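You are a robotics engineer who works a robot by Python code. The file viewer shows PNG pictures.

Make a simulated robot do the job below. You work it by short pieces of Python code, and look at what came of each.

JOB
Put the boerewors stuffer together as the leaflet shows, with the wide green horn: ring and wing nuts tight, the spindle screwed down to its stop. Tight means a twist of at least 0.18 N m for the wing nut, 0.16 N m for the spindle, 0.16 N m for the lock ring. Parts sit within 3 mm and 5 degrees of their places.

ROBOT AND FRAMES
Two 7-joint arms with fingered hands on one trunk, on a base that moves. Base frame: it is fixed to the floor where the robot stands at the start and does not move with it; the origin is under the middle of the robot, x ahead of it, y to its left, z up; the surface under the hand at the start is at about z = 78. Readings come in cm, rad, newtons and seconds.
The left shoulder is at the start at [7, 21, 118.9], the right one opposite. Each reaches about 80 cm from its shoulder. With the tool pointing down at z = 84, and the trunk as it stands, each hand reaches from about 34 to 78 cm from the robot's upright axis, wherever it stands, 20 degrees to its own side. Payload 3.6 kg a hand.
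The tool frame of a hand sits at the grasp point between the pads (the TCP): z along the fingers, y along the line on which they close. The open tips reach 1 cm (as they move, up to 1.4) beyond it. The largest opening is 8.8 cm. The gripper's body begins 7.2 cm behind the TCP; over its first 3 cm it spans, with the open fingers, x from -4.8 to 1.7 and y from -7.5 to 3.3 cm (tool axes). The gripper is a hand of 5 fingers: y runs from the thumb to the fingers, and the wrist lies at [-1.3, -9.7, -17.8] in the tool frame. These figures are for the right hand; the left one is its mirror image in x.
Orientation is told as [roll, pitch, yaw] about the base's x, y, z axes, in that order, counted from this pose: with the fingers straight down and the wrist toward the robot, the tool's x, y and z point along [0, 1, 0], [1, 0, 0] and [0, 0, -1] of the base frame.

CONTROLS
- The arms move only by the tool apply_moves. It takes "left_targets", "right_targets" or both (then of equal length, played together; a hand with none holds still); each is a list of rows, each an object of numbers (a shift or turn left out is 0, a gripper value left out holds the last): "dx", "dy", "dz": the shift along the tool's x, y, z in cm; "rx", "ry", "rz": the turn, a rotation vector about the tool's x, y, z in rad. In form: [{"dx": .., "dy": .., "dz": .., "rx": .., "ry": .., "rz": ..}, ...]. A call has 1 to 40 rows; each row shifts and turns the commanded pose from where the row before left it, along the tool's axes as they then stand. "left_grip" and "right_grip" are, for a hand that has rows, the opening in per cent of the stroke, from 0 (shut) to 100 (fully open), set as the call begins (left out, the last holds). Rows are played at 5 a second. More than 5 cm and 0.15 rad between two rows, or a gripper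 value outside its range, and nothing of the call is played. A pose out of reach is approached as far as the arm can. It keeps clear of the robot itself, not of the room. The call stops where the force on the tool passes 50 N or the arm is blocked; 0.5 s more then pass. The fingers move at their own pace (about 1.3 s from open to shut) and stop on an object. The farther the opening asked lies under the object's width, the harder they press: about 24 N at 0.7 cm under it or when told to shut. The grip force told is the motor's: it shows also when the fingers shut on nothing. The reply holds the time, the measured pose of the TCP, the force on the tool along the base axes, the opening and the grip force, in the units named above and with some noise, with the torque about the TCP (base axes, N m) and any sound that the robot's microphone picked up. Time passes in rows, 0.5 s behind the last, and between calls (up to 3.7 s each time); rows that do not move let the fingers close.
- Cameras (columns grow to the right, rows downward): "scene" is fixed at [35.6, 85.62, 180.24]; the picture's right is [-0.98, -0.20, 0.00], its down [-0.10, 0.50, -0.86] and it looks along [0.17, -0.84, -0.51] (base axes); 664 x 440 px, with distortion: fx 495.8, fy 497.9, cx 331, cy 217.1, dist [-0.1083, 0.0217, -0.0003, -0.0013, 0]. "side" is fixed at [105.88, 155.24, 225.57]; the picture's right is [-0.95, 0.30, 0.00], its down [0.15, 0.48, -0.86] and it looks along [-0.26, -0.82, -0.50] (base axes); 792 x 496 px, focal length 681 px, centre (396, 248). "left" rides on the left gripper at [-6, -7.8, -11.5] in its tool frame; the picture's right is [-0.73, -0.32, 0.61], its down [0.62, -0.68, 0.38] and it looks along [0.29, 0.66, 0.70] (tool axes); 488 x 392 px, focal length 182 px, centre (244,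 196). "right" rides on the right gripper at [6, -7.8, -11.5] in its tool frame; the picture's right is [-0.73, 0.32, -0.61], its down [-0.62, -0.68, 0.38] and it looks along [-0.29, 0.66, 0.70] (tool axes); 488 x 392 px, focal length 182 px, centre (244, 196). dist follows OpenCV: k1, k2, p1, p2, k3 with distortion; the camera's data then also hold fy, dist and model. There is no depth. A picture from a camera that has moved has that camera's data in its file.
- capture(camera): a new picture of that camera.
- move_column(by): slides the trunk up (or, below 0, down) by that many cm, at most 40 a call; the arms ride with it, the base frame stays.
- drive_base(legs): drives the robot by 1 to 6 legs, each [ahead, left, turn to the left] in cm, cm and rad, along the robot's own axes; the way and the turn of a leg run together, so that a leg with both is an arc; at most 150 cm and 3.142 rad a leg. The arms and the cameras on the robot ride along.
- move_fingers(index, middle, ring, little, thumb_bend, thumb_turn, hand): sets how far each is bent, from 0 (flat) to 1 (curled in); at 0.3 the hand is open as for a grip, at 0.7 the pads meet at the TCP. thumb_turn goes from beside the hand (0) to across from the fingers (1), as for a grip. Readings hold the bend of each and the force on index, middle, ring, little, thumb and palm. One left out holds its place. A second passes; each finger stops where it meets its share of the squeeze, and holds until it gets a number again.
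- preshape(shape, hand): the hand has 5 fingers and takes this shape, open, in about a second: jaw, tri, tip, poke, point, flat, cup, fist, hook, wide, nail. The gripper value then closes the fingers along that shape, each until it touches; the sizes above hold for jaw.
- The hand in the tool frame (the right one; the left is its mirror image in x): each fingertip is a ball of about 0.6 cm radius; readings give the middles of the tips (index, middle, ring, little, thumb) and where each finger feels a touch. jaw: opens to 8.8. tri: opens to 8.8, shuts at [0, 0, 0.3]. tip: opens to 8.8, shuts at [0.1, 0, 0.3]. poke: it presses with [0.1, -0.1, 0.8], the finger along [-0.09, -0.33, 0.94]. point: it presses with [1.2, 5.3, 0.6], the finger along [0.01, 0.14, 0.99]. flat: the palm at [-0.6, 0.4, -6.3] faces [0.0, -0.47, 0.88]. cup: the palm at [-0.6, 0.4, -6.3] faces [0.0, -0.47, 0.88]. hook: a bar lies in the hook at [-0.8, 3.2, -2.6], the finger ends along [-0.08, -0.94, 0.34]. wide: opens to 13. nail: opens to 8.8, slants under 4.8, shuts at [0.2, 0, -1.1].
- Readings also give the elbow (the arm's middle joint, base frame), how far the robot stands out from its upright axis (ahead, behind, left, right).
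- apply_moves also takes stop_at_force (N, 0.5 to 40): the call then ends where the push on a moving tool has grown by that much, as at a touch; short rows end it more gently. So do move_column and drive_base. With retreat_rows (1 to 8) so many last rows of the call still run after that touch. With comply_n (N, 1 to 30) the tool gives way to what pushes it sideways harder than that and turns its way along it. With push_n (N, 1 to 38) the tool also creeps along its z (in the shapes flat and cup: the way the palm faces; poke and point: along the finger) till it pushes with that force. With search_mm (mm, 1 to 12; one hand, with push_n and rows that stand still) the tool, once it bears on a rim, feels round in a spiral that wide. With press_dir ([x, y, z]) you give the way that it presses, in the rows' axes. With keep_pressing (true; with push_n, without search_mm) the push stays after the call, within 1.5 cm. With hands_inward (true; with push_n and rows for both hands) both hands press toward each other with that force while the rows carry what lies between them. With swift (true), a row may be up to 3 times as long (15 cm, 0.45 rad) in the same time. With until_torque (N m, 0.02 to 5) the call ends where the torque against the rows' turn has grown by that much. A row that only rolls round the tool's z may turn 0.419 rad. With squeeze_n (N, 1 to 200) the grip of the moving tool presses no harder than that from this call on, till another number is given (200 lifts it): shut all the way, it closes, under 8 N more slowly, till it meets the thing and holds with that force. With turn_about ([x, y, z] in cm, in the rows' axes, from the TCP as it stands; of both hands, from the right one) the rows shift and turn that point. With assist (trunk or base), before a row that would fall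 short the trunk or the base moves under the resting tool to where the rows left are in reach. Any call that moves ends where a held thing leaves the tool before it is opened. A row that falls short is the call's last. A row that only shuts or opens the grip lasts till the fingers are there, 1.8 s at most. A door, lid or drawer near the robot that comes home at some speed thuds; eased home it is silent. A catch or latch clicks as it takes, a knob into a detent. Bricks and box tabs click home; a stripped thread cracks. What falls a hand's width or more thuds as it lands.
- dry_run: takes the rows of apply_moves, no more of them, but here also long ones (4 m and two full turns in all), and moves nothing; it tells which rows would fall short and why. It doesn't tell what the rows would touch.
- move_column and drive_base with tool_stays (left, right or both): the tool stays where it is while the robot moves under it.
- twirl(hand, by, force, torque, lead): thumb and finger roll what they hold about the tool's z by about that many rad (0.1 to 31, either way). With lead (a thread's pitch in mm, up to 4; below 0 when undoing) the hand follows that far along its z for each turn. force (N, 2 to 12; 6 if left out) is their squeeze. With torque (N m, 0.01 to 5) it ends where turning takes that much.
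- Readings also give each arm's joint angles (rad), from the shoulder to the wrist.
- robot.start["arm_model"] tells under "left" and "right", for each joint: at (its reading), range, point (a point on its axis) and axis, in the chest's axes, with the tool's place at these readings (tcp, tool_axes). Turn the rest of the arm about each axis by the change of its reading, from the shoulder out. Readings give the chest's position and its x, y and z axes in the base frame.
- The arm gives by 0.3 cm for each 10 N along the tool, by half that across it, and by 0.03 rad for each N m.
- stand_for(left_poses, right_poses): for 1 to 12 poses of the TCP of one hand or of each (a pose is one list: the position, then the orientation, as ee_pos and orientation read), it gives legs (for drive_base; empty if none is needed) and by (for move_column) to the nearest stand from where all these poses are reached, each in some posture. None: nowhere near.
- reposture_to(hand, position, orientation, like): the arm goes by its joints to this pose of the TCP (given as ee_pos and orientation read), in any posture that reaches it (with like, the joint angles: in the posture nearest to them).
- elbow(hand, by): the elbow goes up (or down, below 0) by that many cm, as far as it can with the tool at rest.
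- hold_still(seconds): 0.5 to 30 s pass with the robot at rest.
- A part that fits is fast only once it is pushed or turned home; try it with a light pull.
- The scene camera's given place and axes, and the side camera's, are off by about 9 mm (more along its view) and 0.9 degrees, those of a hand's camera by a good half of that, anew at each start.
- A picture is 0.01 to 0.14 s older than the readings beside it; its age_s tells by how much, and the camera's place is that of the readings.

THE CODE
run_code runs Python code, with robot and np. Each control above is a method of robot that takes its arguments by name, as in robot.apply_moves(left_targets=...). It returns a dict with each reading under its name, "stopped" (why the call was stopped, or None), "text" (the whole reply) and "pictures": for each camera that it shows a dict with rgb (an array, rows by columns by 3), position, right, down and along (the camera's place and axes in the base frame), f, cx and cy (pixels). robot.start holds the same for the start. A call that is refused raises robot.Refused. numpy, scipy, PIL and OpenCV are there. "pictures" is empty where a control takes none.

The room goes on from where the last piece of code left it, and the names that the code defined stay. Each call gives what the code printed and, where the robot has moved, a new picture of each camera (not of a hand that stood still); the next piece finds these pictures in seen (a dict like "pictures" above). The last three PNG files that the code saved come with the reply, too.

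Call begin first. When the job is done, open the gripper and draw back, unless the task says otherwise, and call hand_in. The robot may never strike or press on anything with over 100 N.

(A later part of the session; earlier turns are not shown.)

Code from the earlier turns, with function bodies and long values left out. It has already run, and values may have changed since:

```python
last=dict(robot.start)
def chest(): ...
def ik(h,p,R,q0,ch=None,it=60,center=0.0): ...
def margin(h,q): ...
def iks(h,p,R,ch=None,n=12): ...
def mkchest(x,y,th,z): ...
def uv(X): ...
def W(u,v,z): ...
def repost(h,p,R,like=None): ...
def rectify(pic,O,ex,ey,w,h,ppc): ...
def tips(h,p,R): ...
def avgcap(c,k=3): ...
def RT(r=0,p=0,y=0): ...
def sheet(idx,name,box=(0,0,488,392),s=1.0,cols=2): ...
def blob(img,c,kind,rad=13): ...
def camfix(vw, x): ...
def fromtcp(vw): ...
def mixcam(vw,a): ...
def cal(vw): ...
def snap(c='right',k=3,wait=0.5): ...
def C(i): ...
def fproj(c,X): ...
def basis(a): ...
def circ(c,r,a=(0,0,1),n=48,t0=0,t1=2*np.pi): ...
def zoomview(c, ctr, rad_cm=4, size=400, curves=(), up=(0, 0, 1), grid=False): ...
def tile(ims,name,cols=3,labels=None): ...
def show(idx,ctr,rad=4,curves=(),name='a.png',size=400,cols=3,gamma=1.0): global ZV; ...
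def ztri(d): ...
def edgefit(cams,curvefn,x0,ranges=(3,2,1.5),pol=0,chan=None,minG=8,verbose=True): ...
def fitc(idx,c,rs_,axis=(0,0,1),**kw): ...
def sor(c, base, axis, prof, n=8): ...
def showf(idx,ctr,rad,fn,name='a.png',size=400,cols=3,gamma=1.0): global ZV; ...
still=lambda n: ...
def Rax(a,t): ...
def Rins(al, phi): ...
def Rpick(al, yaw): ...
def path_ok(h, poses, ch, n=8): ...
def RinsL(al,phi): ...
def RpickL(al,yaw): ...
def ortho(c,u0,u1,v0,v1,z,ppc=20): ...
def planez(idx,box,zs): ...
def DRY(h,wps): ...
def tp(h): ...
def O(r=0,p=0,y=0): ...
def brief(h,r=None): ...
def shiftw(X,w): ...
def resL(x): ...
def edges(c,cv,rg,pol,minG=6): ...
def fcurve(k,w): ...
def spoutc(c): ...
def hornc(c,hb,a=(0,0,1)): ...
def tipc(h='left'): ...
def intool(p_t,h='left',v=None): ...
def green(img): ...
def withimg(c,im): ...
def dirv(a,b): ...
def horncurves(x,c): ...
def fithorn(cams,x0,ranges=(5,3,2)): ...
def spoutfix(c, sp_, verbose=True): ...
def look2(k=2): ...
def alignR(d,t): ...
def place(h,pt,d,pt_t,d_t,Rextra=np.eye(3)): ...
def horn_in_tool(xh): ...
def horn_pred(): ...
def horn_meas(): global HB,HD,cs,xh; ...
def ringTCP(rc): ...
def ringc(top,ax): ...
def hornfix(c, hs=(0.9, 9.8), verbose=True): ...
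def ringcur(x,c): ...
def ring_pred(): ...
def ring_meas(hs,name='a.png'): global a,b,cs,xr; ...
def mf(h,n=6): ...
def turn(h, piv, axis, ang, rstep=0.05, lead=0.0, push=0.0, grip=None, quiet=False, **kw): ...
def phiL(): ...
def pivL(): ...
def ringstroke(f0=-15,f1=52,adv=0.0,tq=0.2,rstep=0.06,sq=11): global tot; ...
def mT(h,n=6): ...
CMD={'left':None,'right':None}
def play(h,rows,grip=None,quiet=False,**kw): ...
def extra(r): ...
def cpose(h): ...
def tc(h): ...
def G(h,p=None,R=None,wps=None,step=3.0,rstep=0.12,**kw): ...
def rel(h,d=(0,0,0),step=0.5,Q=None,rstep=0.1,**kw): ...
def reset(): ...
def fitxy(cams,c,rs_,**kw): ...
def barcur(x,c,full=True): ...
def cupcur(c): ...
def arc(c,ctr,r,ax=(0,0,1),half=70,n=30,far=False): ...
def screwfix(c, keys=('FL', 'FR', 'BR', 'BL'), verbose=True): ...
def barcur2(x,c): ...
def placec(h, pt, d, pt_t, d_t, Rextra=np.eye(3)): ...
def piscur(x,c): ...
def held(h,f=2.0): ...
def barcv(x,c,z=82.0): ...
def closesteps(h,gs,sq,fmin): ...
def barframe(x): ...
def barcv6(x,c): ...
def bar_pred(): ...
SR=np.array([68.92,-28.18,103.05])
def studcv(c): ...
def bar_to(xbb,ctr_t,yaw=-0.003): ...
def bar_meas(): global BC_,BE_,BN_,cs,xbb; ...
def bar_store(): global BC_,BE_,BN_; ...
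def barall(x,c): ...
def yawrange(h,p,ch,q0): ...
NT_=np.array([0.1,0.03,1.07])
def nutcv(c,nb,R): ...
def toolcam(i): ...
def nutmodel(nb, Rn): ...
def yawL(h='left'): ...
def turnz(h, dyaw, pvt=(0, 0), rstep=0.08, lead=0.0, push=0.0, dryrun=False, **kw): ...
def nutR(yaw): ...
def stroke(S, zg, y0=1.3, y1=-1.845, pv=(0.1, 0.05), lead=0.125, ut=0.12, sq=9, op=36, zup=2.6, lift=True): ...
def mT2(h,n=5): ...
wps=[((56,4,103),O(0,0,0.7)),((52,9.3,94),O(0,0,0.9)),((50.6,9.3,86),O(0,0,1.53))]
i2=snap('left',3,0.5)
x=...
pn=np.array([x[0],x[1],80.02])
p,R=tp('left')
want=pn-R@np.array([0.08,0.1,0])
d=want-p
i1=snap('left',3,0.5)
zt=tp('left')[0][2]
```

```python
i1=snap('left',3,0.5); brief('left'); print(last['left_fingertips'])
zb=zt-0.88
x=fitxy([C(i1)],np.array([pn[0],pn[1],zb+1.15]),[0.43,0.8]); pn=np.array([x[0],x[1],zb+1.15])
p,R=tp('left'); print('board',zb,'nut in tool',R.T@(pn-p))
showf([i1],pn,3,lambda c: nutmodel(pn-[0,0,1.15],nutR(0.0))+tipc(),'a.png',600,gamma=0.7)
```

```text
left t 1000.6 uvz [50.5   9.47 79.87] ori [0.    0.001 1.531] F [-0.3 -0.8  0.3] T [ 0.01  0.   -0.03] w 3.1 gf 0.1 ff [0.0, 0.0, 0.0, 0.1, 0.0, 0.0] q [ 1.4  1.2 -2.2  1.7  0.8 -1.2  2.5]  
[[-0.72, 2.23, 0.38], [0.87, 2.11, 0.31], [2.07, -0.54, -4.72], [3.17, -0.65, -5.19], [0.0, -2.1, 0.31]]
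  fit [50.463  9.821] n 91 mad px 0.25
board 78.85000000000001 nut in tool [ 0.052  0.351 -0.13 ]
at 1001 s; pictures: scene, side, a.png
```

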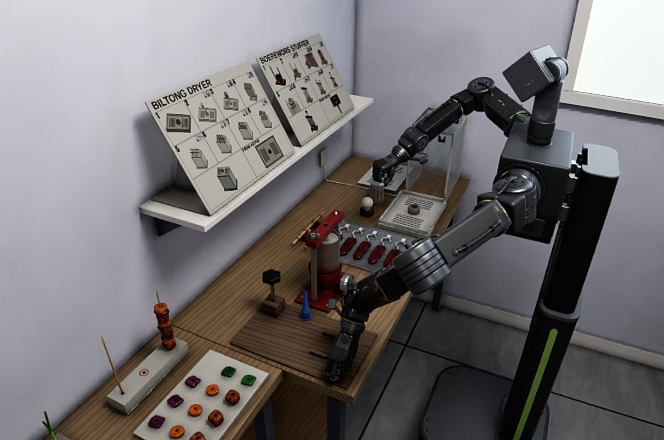

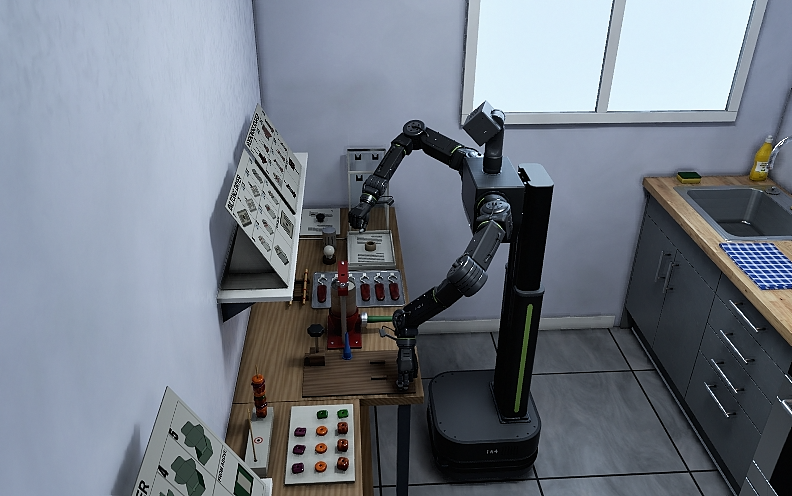

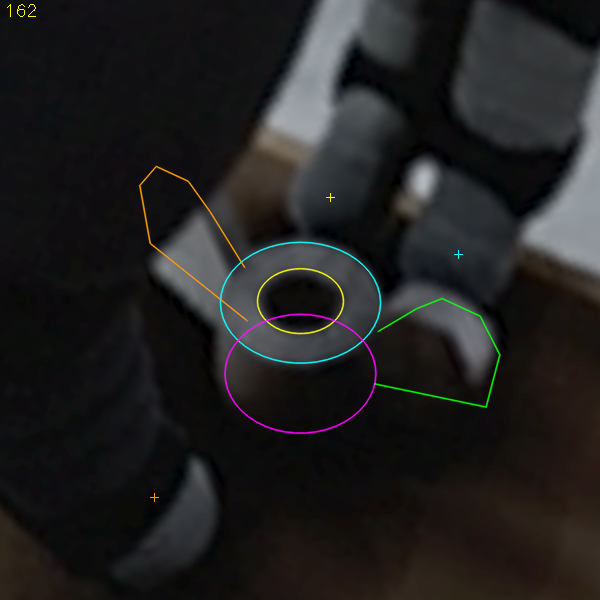

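```python
rel('left',(0.0,0.27,0.03),quiet=True)
closesteps('left',(26,20,16,12,8,4),9,6)
brief('left')
if held('left'):
    rel('left',(0,0,2.0),step=0.4)
    i1=snap('left',3,0.5)
    p,R=tp('left'); nb=p+R@np.array(NT_)
    showf([i1],nb+[0,0,1],3,lambda c: nutmodel(nb,nutR(0.0))+tipc(),'a.png',600,gamma=0.6)
    print(NT_,last['left_fingertips'],last['left_touch'])
```

```text
26 w 2.28 gf 0.0 [0.1, 0.1, 0.1, 0.1, 0.0, 0.1] None
20 w 1.78 gf 0.0 [0.0, 0.0, 0.0, 0.0, 0.1, 0.1] None
16 w 1.64 gf 5.7 [0.5, 1.8, 0.0, 0.0, 2.2, 0.1] [[-0.45, 0.7, 0.34], [0.65, 0.78, 0.28], None, None, [0.15, -0.55, 0.15]]
12 w 1.42 gf 6.8 [1.0, 2.8, 0.1, 0.0, 3.7, 0.1] [[-0.47, 0.68, 0.2], [0.57, 0.86, 0.35], None, None, [0.03, -0.54, 0.2]]
8 w 1.4 gf 6.1 [1.0, 2.9, 0.1, 0.0, 3.9, 0.0] [[-0.47, 0.67, 0.23], [0.59, 0.77, 0.29], None, None, [0.1, -0.59, 0.25]]
4 w 1.4 gf 6.7 [1.0, 2.7, 0.0, 0.0, 3.9, 0.0] [[-0.54, 0.68, 0.25], [0.54, 0.81, 0.23], None, None, [0.13, -0.54, 0.19]]
left t 1007.4 uvz [50.49  9.65 80.06] ori [0.    0.001 1.531] F [-0.5  1.1  0.1] T [-0.01  0.01  0.03] w 1.4 gf 6.7 ff [1.0, 2.7, 0.0, 0.0, 3.9, 0.0] q [ 1.4  1.2 -2.2  1.7  0.8 -1.2  2.5]  
left t 1009.0 uvz [50.47  9.57 82.11] ori [0.    0.001 1.531] F [-0.  -0.3 -0.7] T [-0.    0.01 -0.02] w 1.35 gf 6.7 ff [1.2, 2.7, 0.1, 0.0, 3.8, 0.1] q [ 1.4  1.2 -2.2  1.8  0.8 -1.3  2.5]  
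[0.1  0.03 1.07] [[-0.71, 1.09, 0.3], [0.81, 1.16, 0.29], [2.1, -0.33, -5.48], [3.2, -0.53, -5.93], [0.08, -1.03, 0.21]] [[-0.44, 0.7, 0.32], [0.69, 0.75, 0.28], None, None, [0.16, -0.62, 0.21]]
at 1010 s; pictures: scene, left, side, a.png
```

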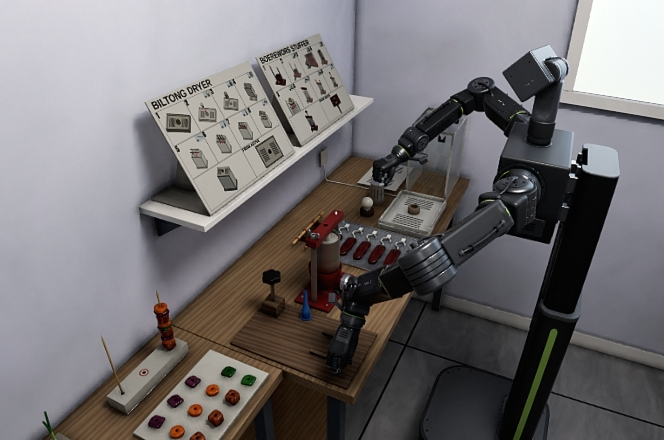

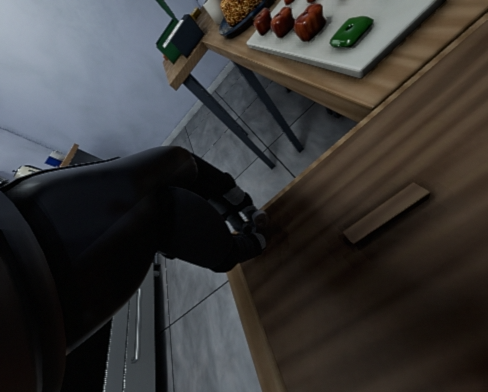

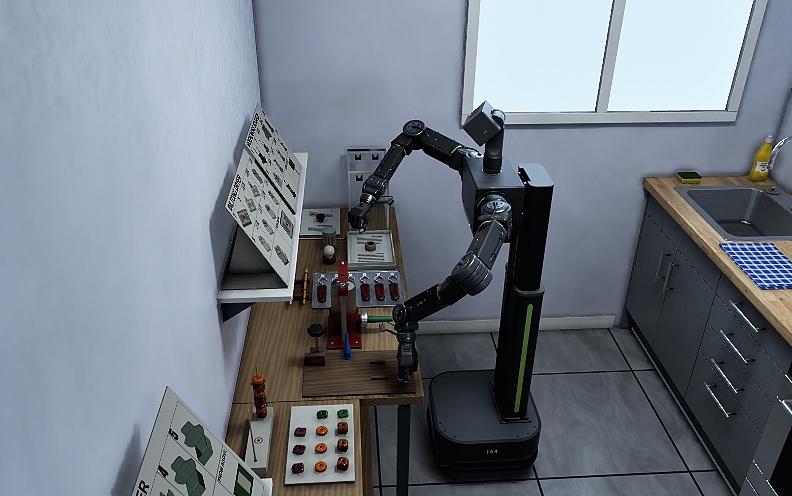

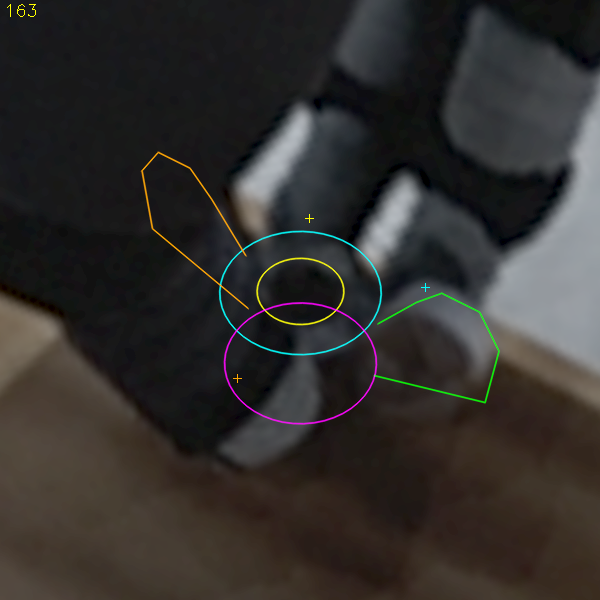

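```python
play('left',still(3),grip=4,squeeze_n=12)
wps=[((52,9.3,94),O(0,0,0.9)),((58,3,105),O(0,0,0.4)),((63,-10,109),O(0,0,0.0)),((68.7,-28.3,108),O(0,0,-0.45))]
r=DRY('left',wps)
if 'every row' in r['text'] and held('left'):
    G('left',wps=wps,step=2.0,rstep=0.08)
    G('left',(68.7,-28.3,105.2),O(0,0,-0.45),step=0.5,stop_at_force=2.5)
    i1=snap('left',3,0.5); i2=snap('right',3,0)
    p,R=tp('left'); nb=p+R@np.array([0.1,0.03,1.15])
    showf([i1,i2],SR+[0,0,0.7],3,lambda c: nutcv(c,nb,R),'a.png',600,gamma=0.7)
```

```text
left t 1010.2 uvz [50.46  9.59 82.12] ori [0.    0.001 1.531] F [ 0.5 -0.5  0.2] T [0.01 0.01 0.01] w 1.24 gf 8.3 ff [2.4, 4.1, 0.1, 0.1, 5.8, 0.1] q [ 1.4  1.2 -2.2  1.8  0.8 -1.3  2.5]  
16 rows: ['every row is in reach']
left t 1017.8 uvz [ 68.66 -28.61 107.85] ori [ 0.002 -0.002 -0.446] F [0.2 0.5 0.3] T [-0.01  0.01  0.04] w 0.93 gf 8.6 ff [1.9, 4.3, 0.0, 0.0, 5.6, 0.0] q [ 1.8  0.7 -1.8  1.8  1.2 -0.9  0.8]  
left t 1020.2 uvz [ 68.69 -28.5  105.24] ori [ 0.     0.002 -0.453] F [ 0.6 -0.5  0.4] T [ 0.01  0.02 -0.03] w 1.09 gf 8.5 ff [2.3, 4.6, 0.1, 0.0, 6.2, 0.0] q [ 1.7  0.7 -1.8  1.8  1.2 -0.9  0.8]
at 1021 s; pictures: scene, left, side, a.png
```

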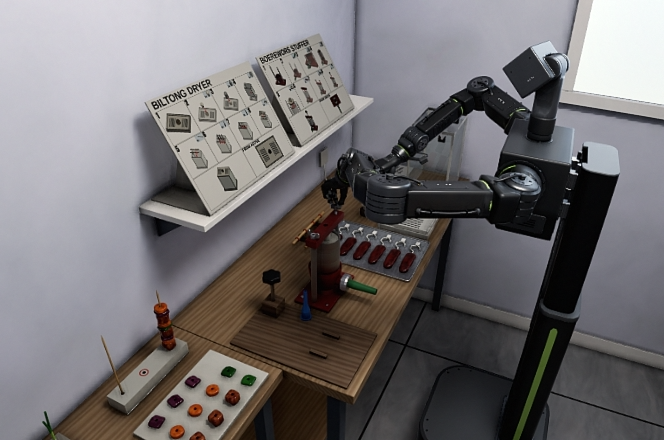

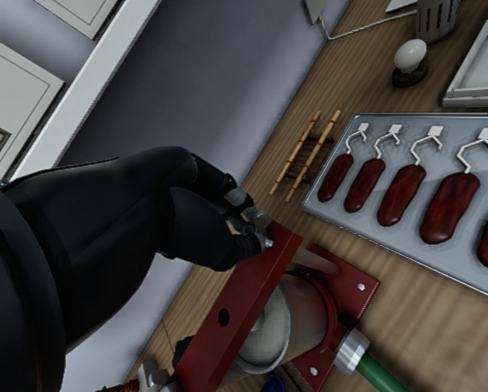

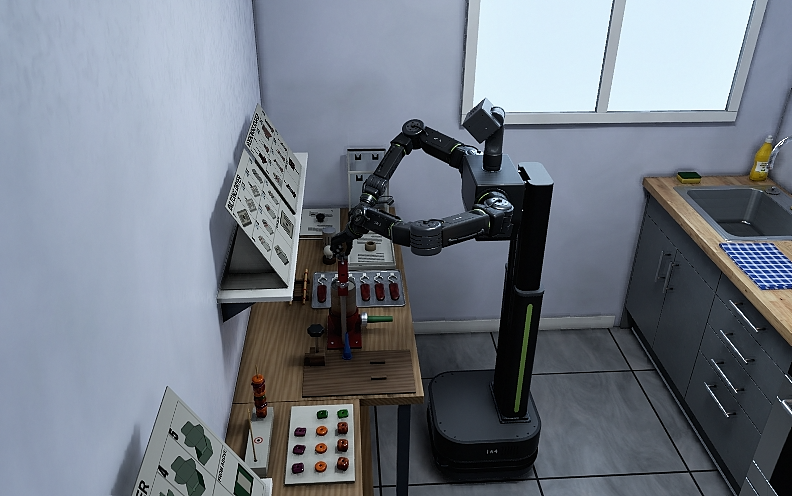

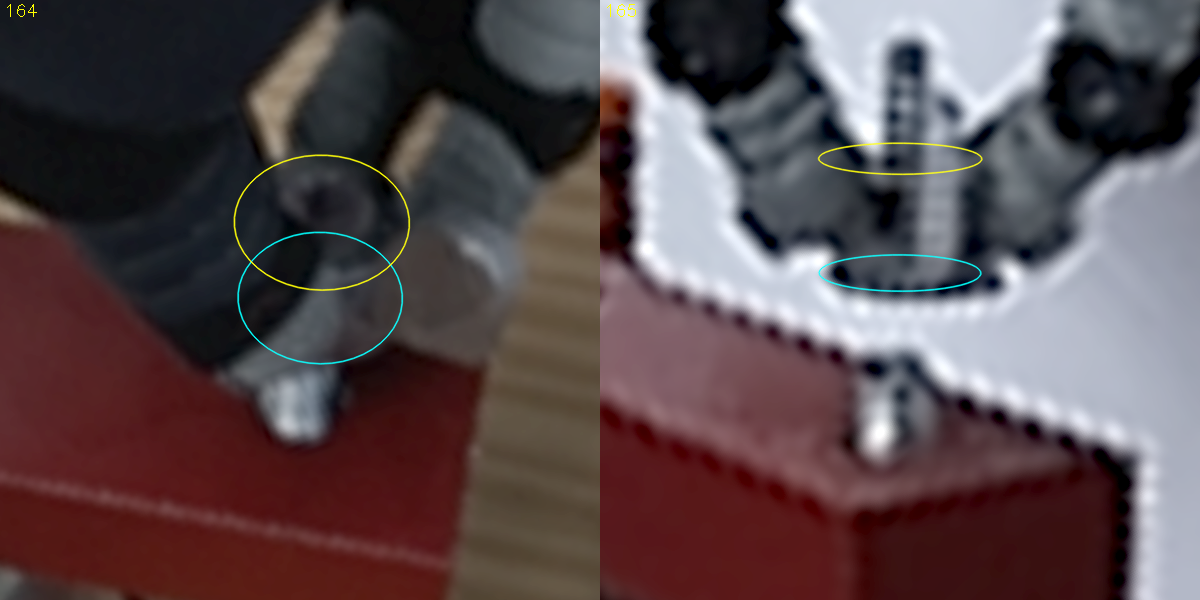

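```python
def nutcv2(c,nb,R,S=SR):
    ax=-R[:,2]; return [circ(nb,0.8,ax),circ(nb+1.15*ax,0.8,ax),circ(nb+1.15*ax,0.43,ax)]+sor(c,S,(0,0,1),[(-0.85,0.4),(0,0.4)])+[circ(S,0.32),circ(S-[0,0,0.85],0.5)]
def hit(z,px,zz):
    d=z['along']+z['right']*(px[0]-z['cx'])/z['f']+z['down']*(px[1]-z['cy'])/z['f']; t=(zz-z['position'][2])/d[2]; return z['position']+t*d
p,R=tp('left')
top=hit(ZV[0],(325,200),p[2]-0.12); print('hub top from left',top,R.T@(top-p))
print('right cam right axis',ZV[1]['right'],'tool',R.T@ZV[1]['right'])
nt=R.T@(top-p); nt[2]=1.27
nb=p+R@nt
showf([i1,i2],SR+[0,0,0.7],3,lambda c: nutcv2(c,nb,R),'a.png',600,gamma=0.6)
```

```text
hub top from left [ 69.1   -28.381 105.13 ] [0.278 0.323 0.12 ]
right cam right axis [ 0.827 -0.562  0.   ] tool [-0.144  0.99  -0.002]
at 1021 s; pictures: a.png
```

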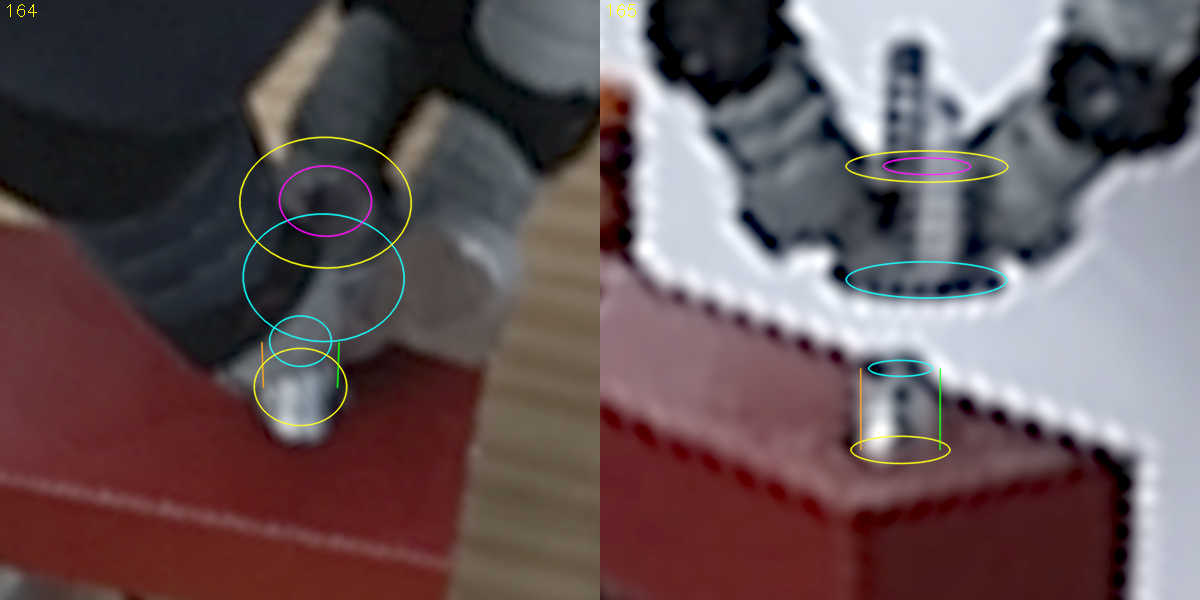

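```python
rel('left',(-0.2,0.19,-0.6),step=0.2,stop_at_force=2.5)
i1=snap('left',3,0.5); i2=snap('right',3,0)
p,R=tp('left'); nt=np.array([0.22,0.24,1.27]); nb=p+R@nt; print(nb)
showf([i1,i2],SR+[0,0,0.5],2.5,lambda c: nutcv2(c,nb,R),'a.png',600,gamma=0.6)
showf([i1,i2],SR+[0,0,0.5],2.5,lambda c: [],'b.png',600,gamma=0.6)
```

```text
left t 1022.0 uvz [ 68.38 -28.23 104.71] ori [ 0.002  0.002 -0.453] F [ 0.1 -0.7  0. ] T [ 0.01 -0.04  0.  ] w 1.09 gf 8.2 ff [2.1, 4.9, 0.1, 0.0, 6.3, 0.1] q [ 1.7  0.7 -1.8  1.8  1.2 -0.9  0.8]  
[ 68.69 -28.14 103.44]
at 1022 s; pictures: scene, left, side, a.png, b.png
```

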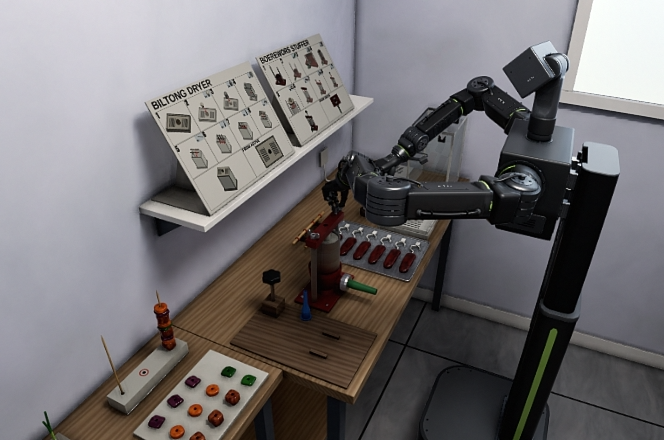

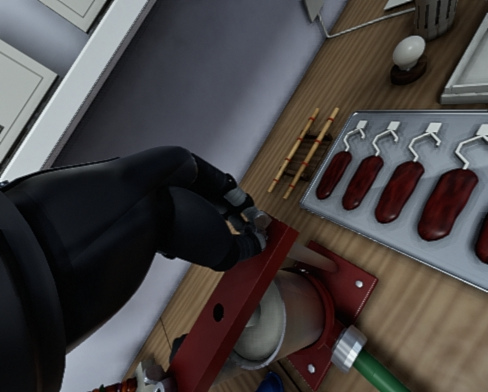

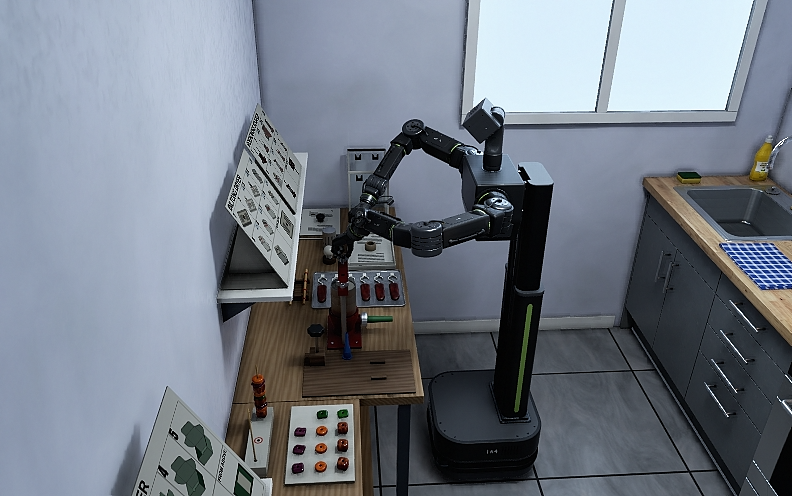

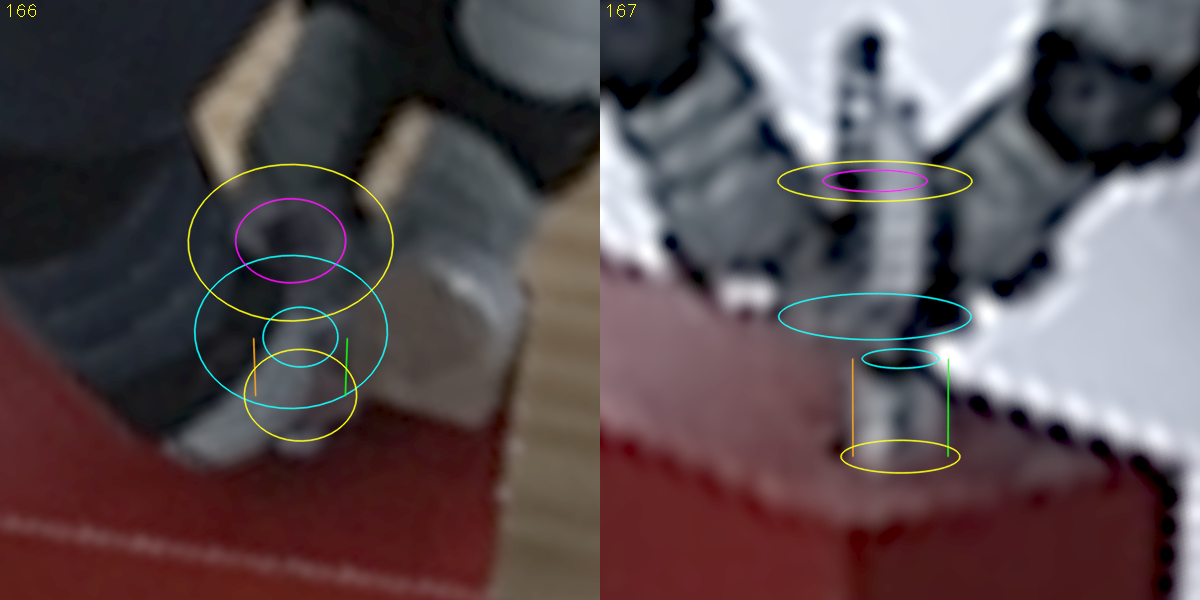

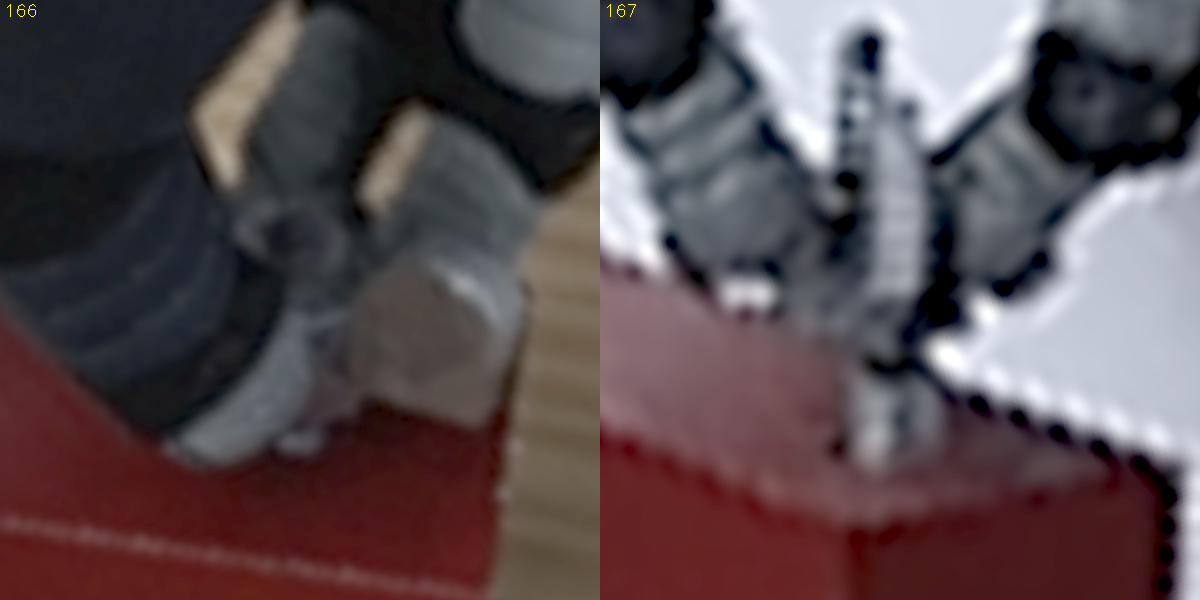

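```python
rel('left',(0.14,-0.04,0),step=0.2)
i1=snap('left',3,0.5); i2=snap('right',3,0)
p,R=tp('left'); nb=p+R@nt; print(nb)
showf([i1,i2],SR+[0,0,0.5],2.5,lambda c: nutcv2(c,nb,R),'a.png',600,gamma=0.6)
```

```text
left t 1022.9 uvz [ 68.48 -28.33 104.5 ] ori [ 0.002  0.002 -0.453] F [ 1.  -0.4  0. ] T [ 0.02 -0.01  0.01] w 1.14 gf 8.5 ff [2.3, 4.7, 0.0, 0.1, 6.3, 0.1] q [ 1.7  0.7 -1.8  1.8  1.2 -0.9  0.8]  
[ 68.777 -28.241 103.22 ]
at 1023 s; pictures: scene, side, a.png
```

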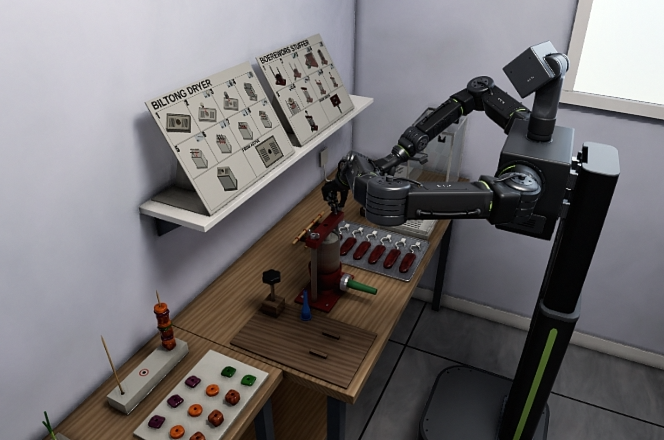

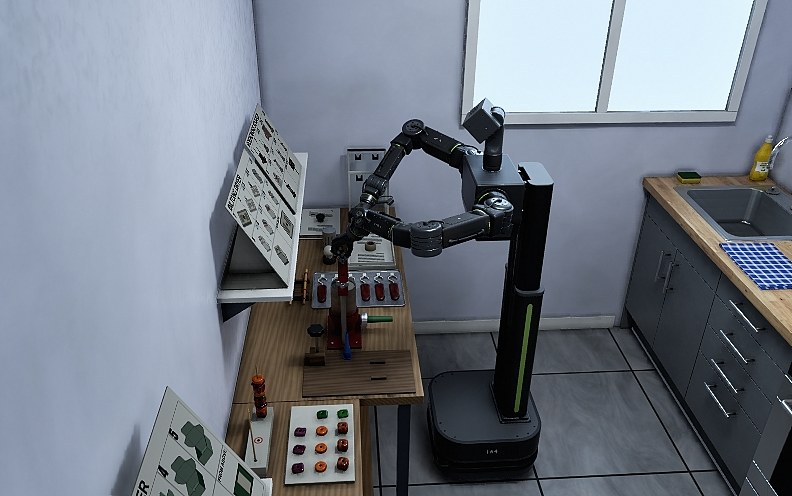

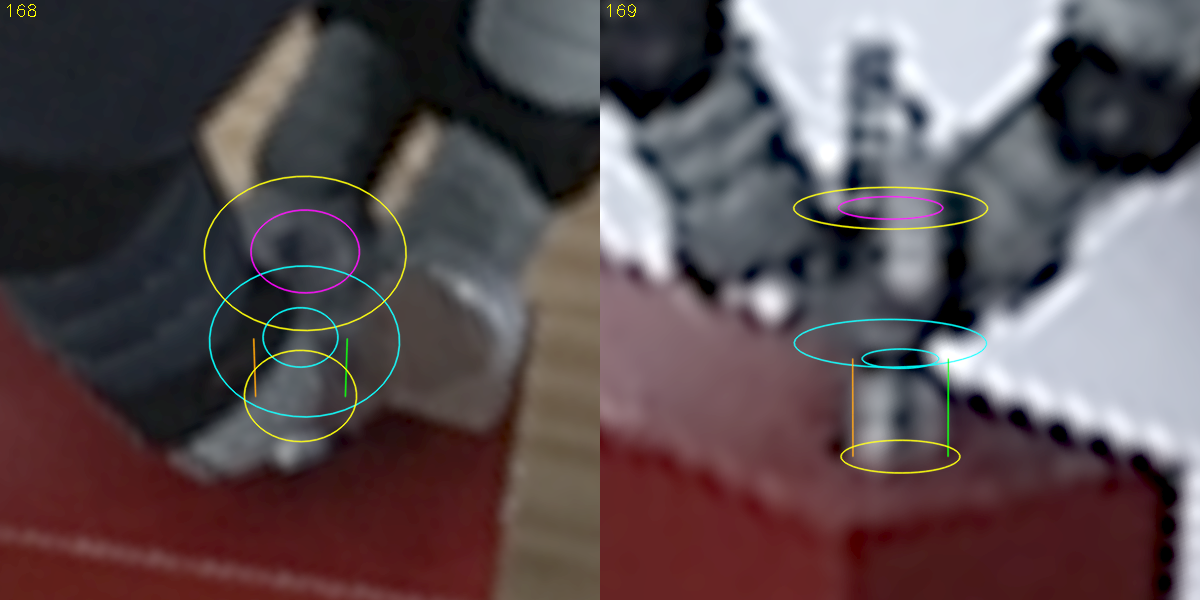

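```python
rel('left',(0.05,0.0,0),quiet=True)
r=rel('left',(0,0,-0.9),step=0.08,stop_at_force=2.5)
mf('left',4)
i1=snap('left',3,0.5); i2=snap('right',3,0)
p,R=tp('left'); nb=p+R@nt; print(nb)
showf([i1,i2],SR+[0,0,0.5],2.5,lambda c: nutcv2(c,nb,R),'a.png',600,gamma=0.6)
```

```text
left t 1026.5 uvz [ 68.58 -28.29 104.11] ori [ 0.002  0.002 -0.453] F [-0.3 -0.1  0.2] T [-0.01 -0.    0.  ] w 1.15 gf 10.6 ff [3.1, 6.0, 0.0, 0.0, 7.5, 0.0] q [ 1.7  0.7 -1.8  1.8  1.2 -0.9  0.8] STOP stopped in row 10 (left hand): the force on the tool changed by as much as was asked; the commanded pose now lies on the row's line, as far along as the tool got
   mean F [-0.   -0.51  0.41] uvz [ 68.58 -28.29 104.13] T [-0.02 -0.03  0.02]
[ 68.889 -28.193 102.86 ]
at 1028 s; pictures: scene, left, side, a.png
```

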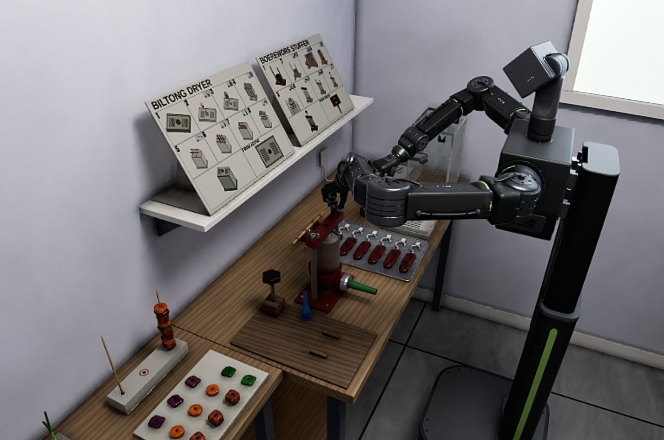

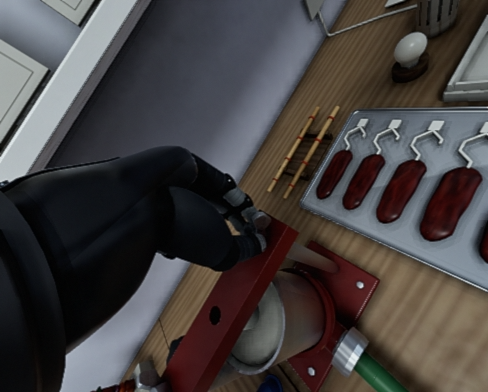

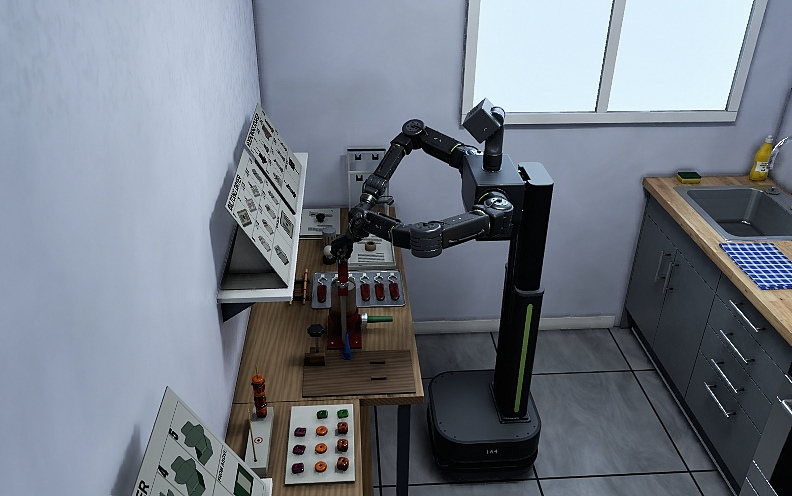

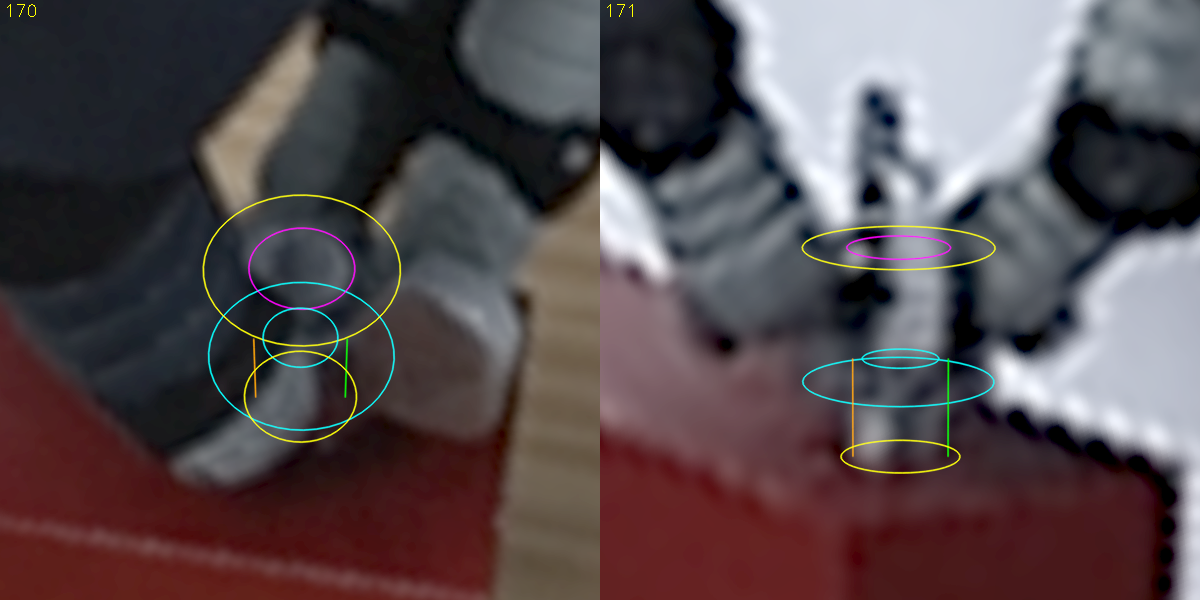

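```python
turnz('left',-1.38,(0.18,0.18),dryrun=True)
r=turnz('left',-0.7,(0.18,0.18),rstep=0.06,lead=0.125,push=0.1,until_torque=0.15); print(r['got']); mf('left',4)
if not r['stopped']:
    r=turnz('left',-0.68,(0.18,0.18),rstep=0.06,lead=0.125,push=0.03,until_torque=0.15); print(r['got']); mf('left',4)
i1=snap('left',3,0.5); i2=snap('right',3,0)
p,R=tp('left'); nb=p+R@nt; print(nb)
showf([i1,i2],SR+[0,0,0.5],2.5,lambda c: nutcv2(c,nb,R),'a.png',600,gamma=0.6)
```

```text
['every row is in reach']
left t 1030.7 uvz [ 68.68 -28.27 104.1 ] ori [ 0.004 -0.002 -1.148] F [-1.4  1.2  2.6] T [-0.    0.01  0.07] w 1.0 gf 12.0 ff [2.5, 6.9, 0.0, 0.0, 11.0, 0.0] q [ 1.5  0.7 -1.6  1.5  1.8 -0.9 -0.4]  
-0.6949999999999996
   mean F [-2.14  1.99  2.38] uvz [ 68.67 -28.28 104.1 ] T [0.03 0.02 0.07]
left t 1034.6 uvz [ 68.57 -28.03 104.06] ori [ 0.001 -0.002 -1.833] F [-4.   2.7  2.7] T [-0.02  0.03  0.  ] w 0.98 gf 12.4 ff [3.7, 7.6, 0.0, 0.0, 11.9, 0.0] q [ 1.5  0.5 -1.6  1.1  2.2 -1.3 -1.3]  
-0.6850000000000004
   mean F [-3.97  2.61  2.48] uvz [ 68.57 -28.03 104.06] T [-0.02  0.04 -0.01]
[ 68.718 -28.326 102.79 ]
at 1036 s; pictures: scene, left, side, a.png
```

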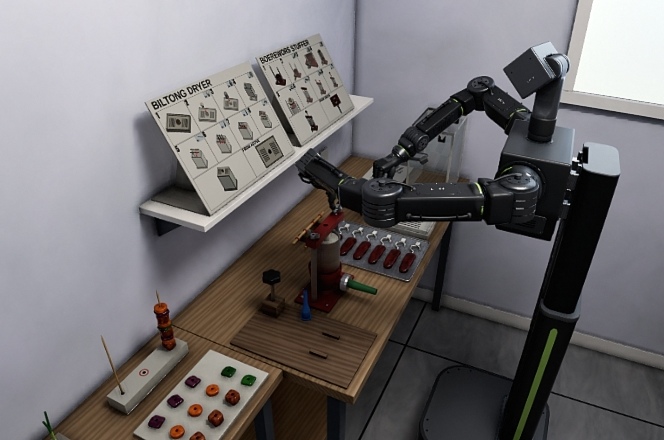

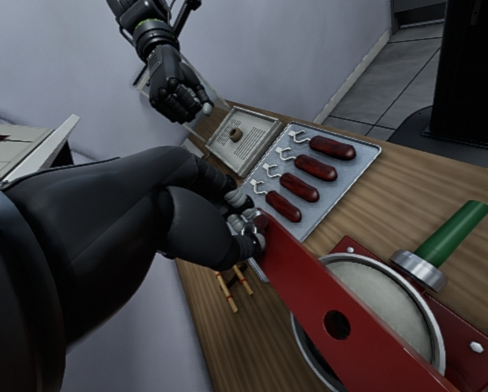

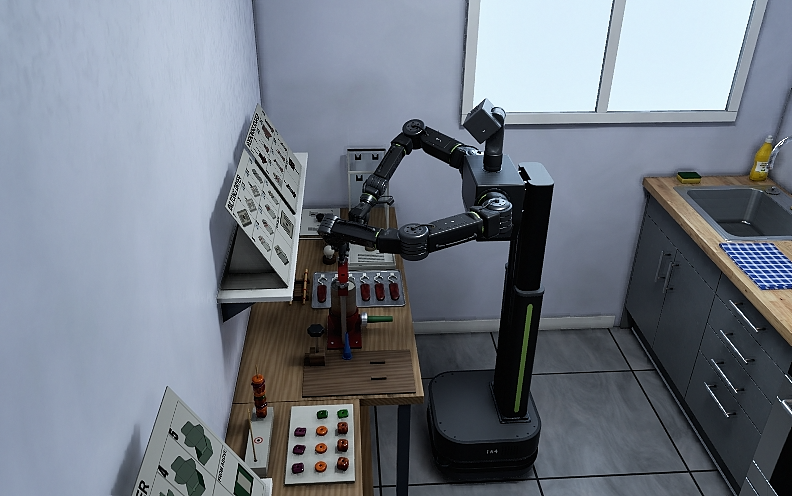

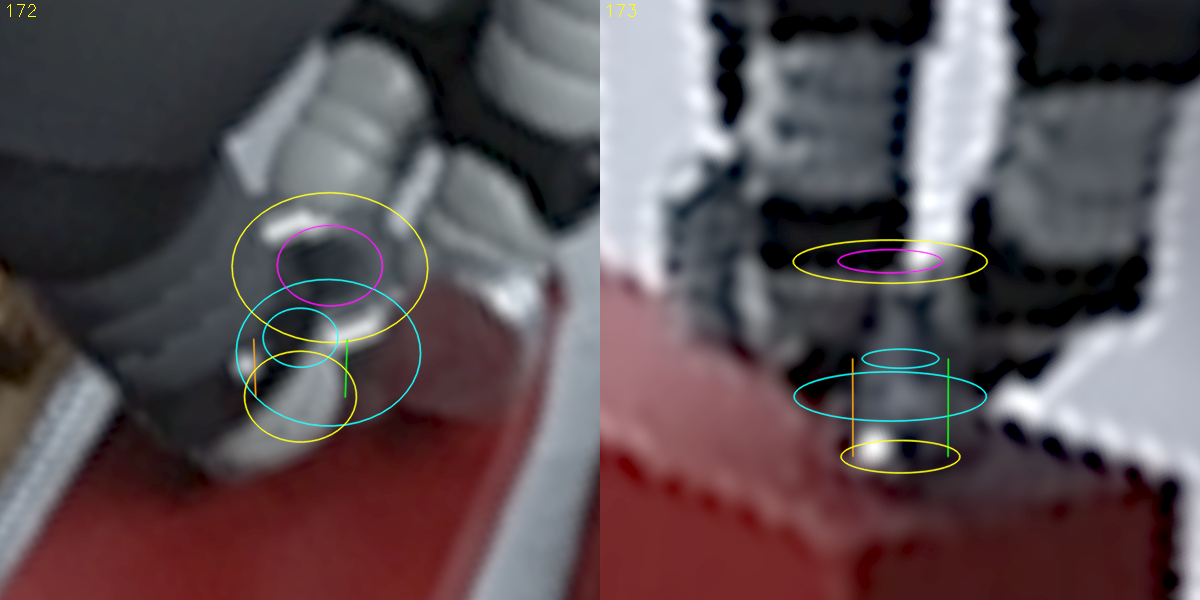

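```python
rel('left',(-0.1,0.06,0.1),quiet=True); mf('left',4)
for k in range(3):
    rel('left',(0,0,0.08),quiet=True); f=mf('left',4)
    if f[2]<-1.8: break
print(last['left_finger forces'])
```

```text
mean F [-2.11  2.54  1.67] uvz [ 68.55 -28.03 104.06] T [ 0.01 -0.03  0.02]
   mean F [-1.68  2.47  0.12] uvz [ 68.54 -28.02 104.08] T [-0.02  0.01  0.  ]
   mean F [-2.01  2.21  0.12] uvz [ 68.54 -28.02 104.08] T [-0.01 -0.    0.04]
   mean F [-1.82  2.16 -1.41] uvz [ 68.54 -28.02 104.11] T [-0.02 -0.07  0.04]
[2.7, 7.8, 0.0, 0.1, 11.1, 0.0]
at 1041 s; pictures: scene, side
```

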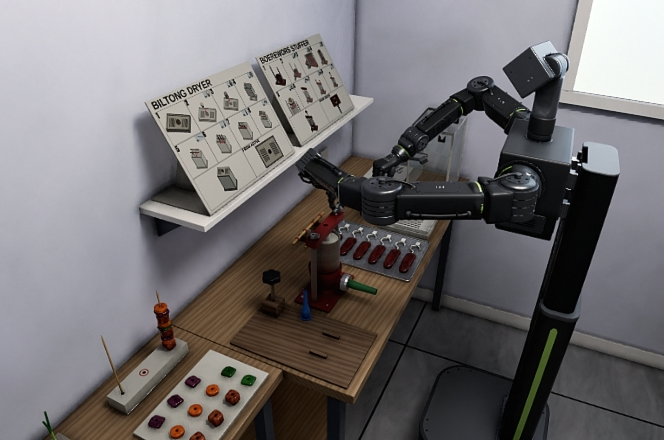

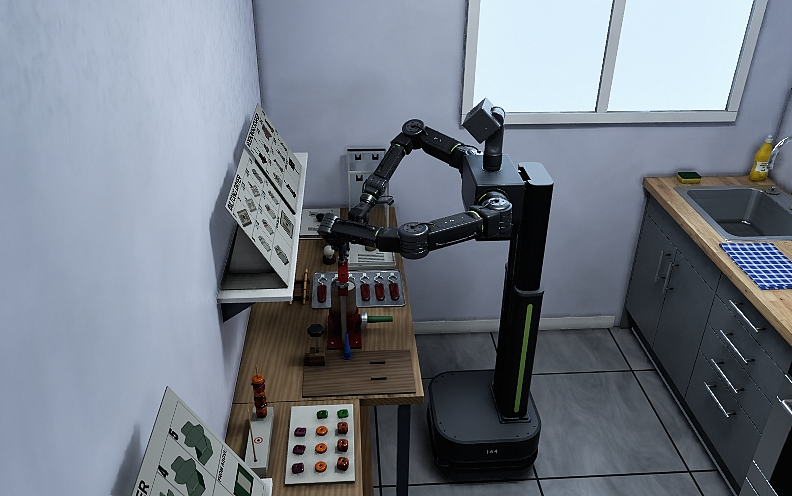

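```python
rel('left',(-0.05,0.05,0.1),quiet=True); f=mf('left',5)
if f[2]<-1.8:
    rel('left',(0,0,-0.2),quiet=True); mf('left',3)
    play('left',still(4),grip=36,squeeze_n=9,quiet=True)
    rel('left',(0,0,2.4),step=0.5,stop_at_force=4)
    i1=snap('left',3,0.5); i2=snap('right',3,0)
    y=yawL('left')
    showf([i1,i2],SR+[0,0,0.7],3,lambda c: nutmodel(np.array((SR[0],SR[1],102.75)),nutR(y+np.pi/2)),'a.png',600,gamma=0.7)
```

```text
mean F [-1.62  0.59 -4.57] uvz [ 68.56 -27.91 104.11] T [-0.03 -0.03  0.03]
   mean F [-1.43 -0.12 -2.39] uvz [ 68.56 -27.92 104.08] T [-0.04  0.03  0.03]
left t 1047.5 uvz [ 68.68 -28.01 106.28] ori [ 0.     0.001 -1.831] F [-0.3 -0.9 -0.5] T [-0.01 -0.   -0.01] w 3.25 gf 0.1 ff [0.0, 0.0, 0.0, 0.0, 0.1, 0.1] q [ 1.6  0.5 -1.6  1.1  2.2 -1.3 -1.3]
at 1048 s; pictures: scene, left, side, a.png
```

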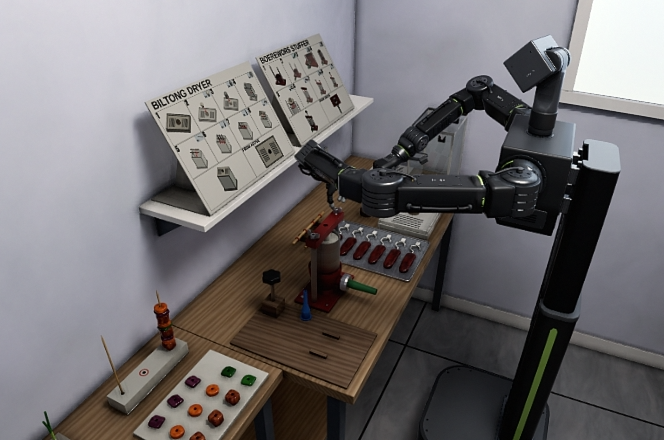

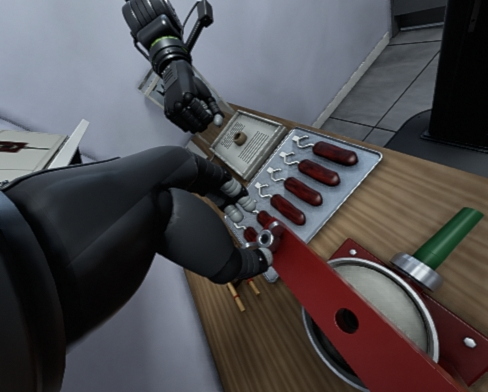

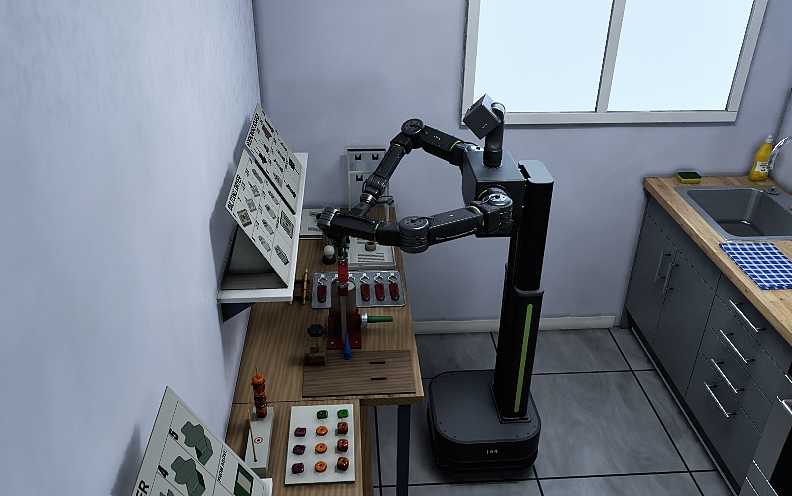

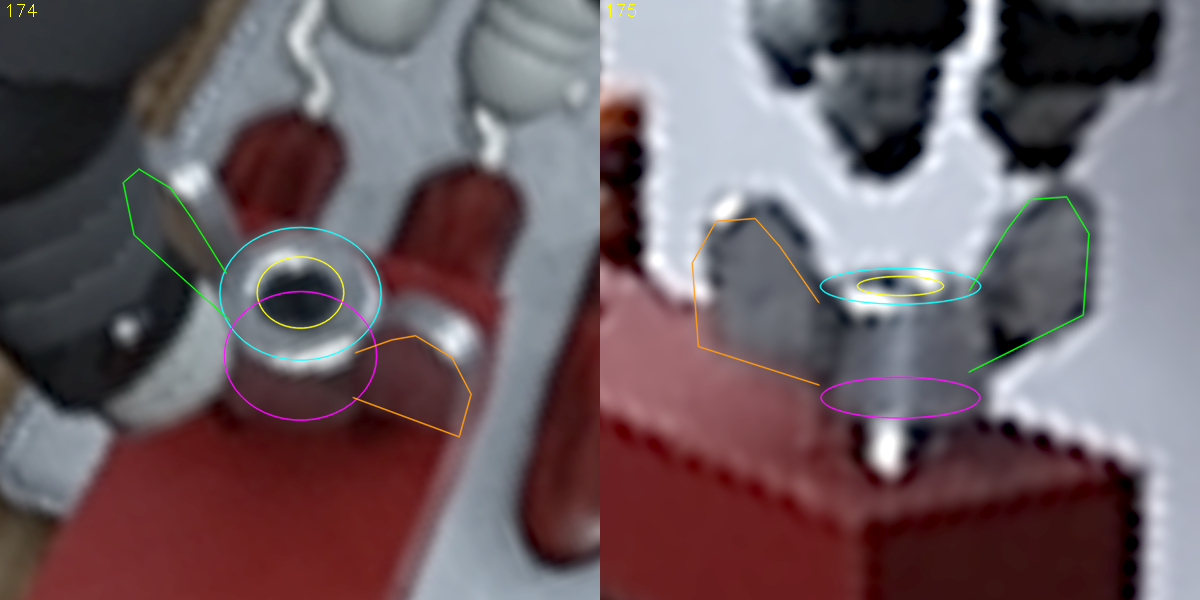

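```python
CMD['left']=None
r=turnz('left',1.3-yawL('left'),(0.1,0.1),rstep=0.2,dryrun=True)
if 'every row' in r['text']:
    r=turnz('left',1.3-yawL('left'),(0.1,0.1),rstep=0.15)
    i1=snap('left',3,0.5); i2=snap('right',3,0)
    y=yawL('left')
    x=fitxy([C(i1)],np.array([SR[0],SR[1],103.9]),[0.43,0.8]); p,R=tp('left'); print('hub in tool',R.T@(np.array([x[0],x[1],103.9])-p),'cmd',tc('left')[0])
    showf([i1,i2],SR+[0,0,0.7],3,lambda c: nutmodel(np.array((SR[0],SR[1],102.75)),nutR(y+np.pi/2)),'a.png',600,gamma=0.7)
```

```text
['every row is in reach']
left t 1053.5 uvz [ 68.75 -28.25 106.49] ori [-0.006 -0.006  1.301] F [ 0.4 -0.7 -0.5] T [-0.    0.01 -0.01] w 3.25 gf 0.1 ff [0.0, 0.1, 0.0, 0.0, 0.0, 0.1] q [ 2.   0.  -2.4  1.4  1.8 -1.4  2.4]  
  fit [ 68.848 -28.141] n 79 mad px 0.23
hub in tool [-0.061  0.109  2.571] cmd [ 68.819 -28.265 106.3  ]
at 1054 s; pictures: scene, left, side, a.png
```

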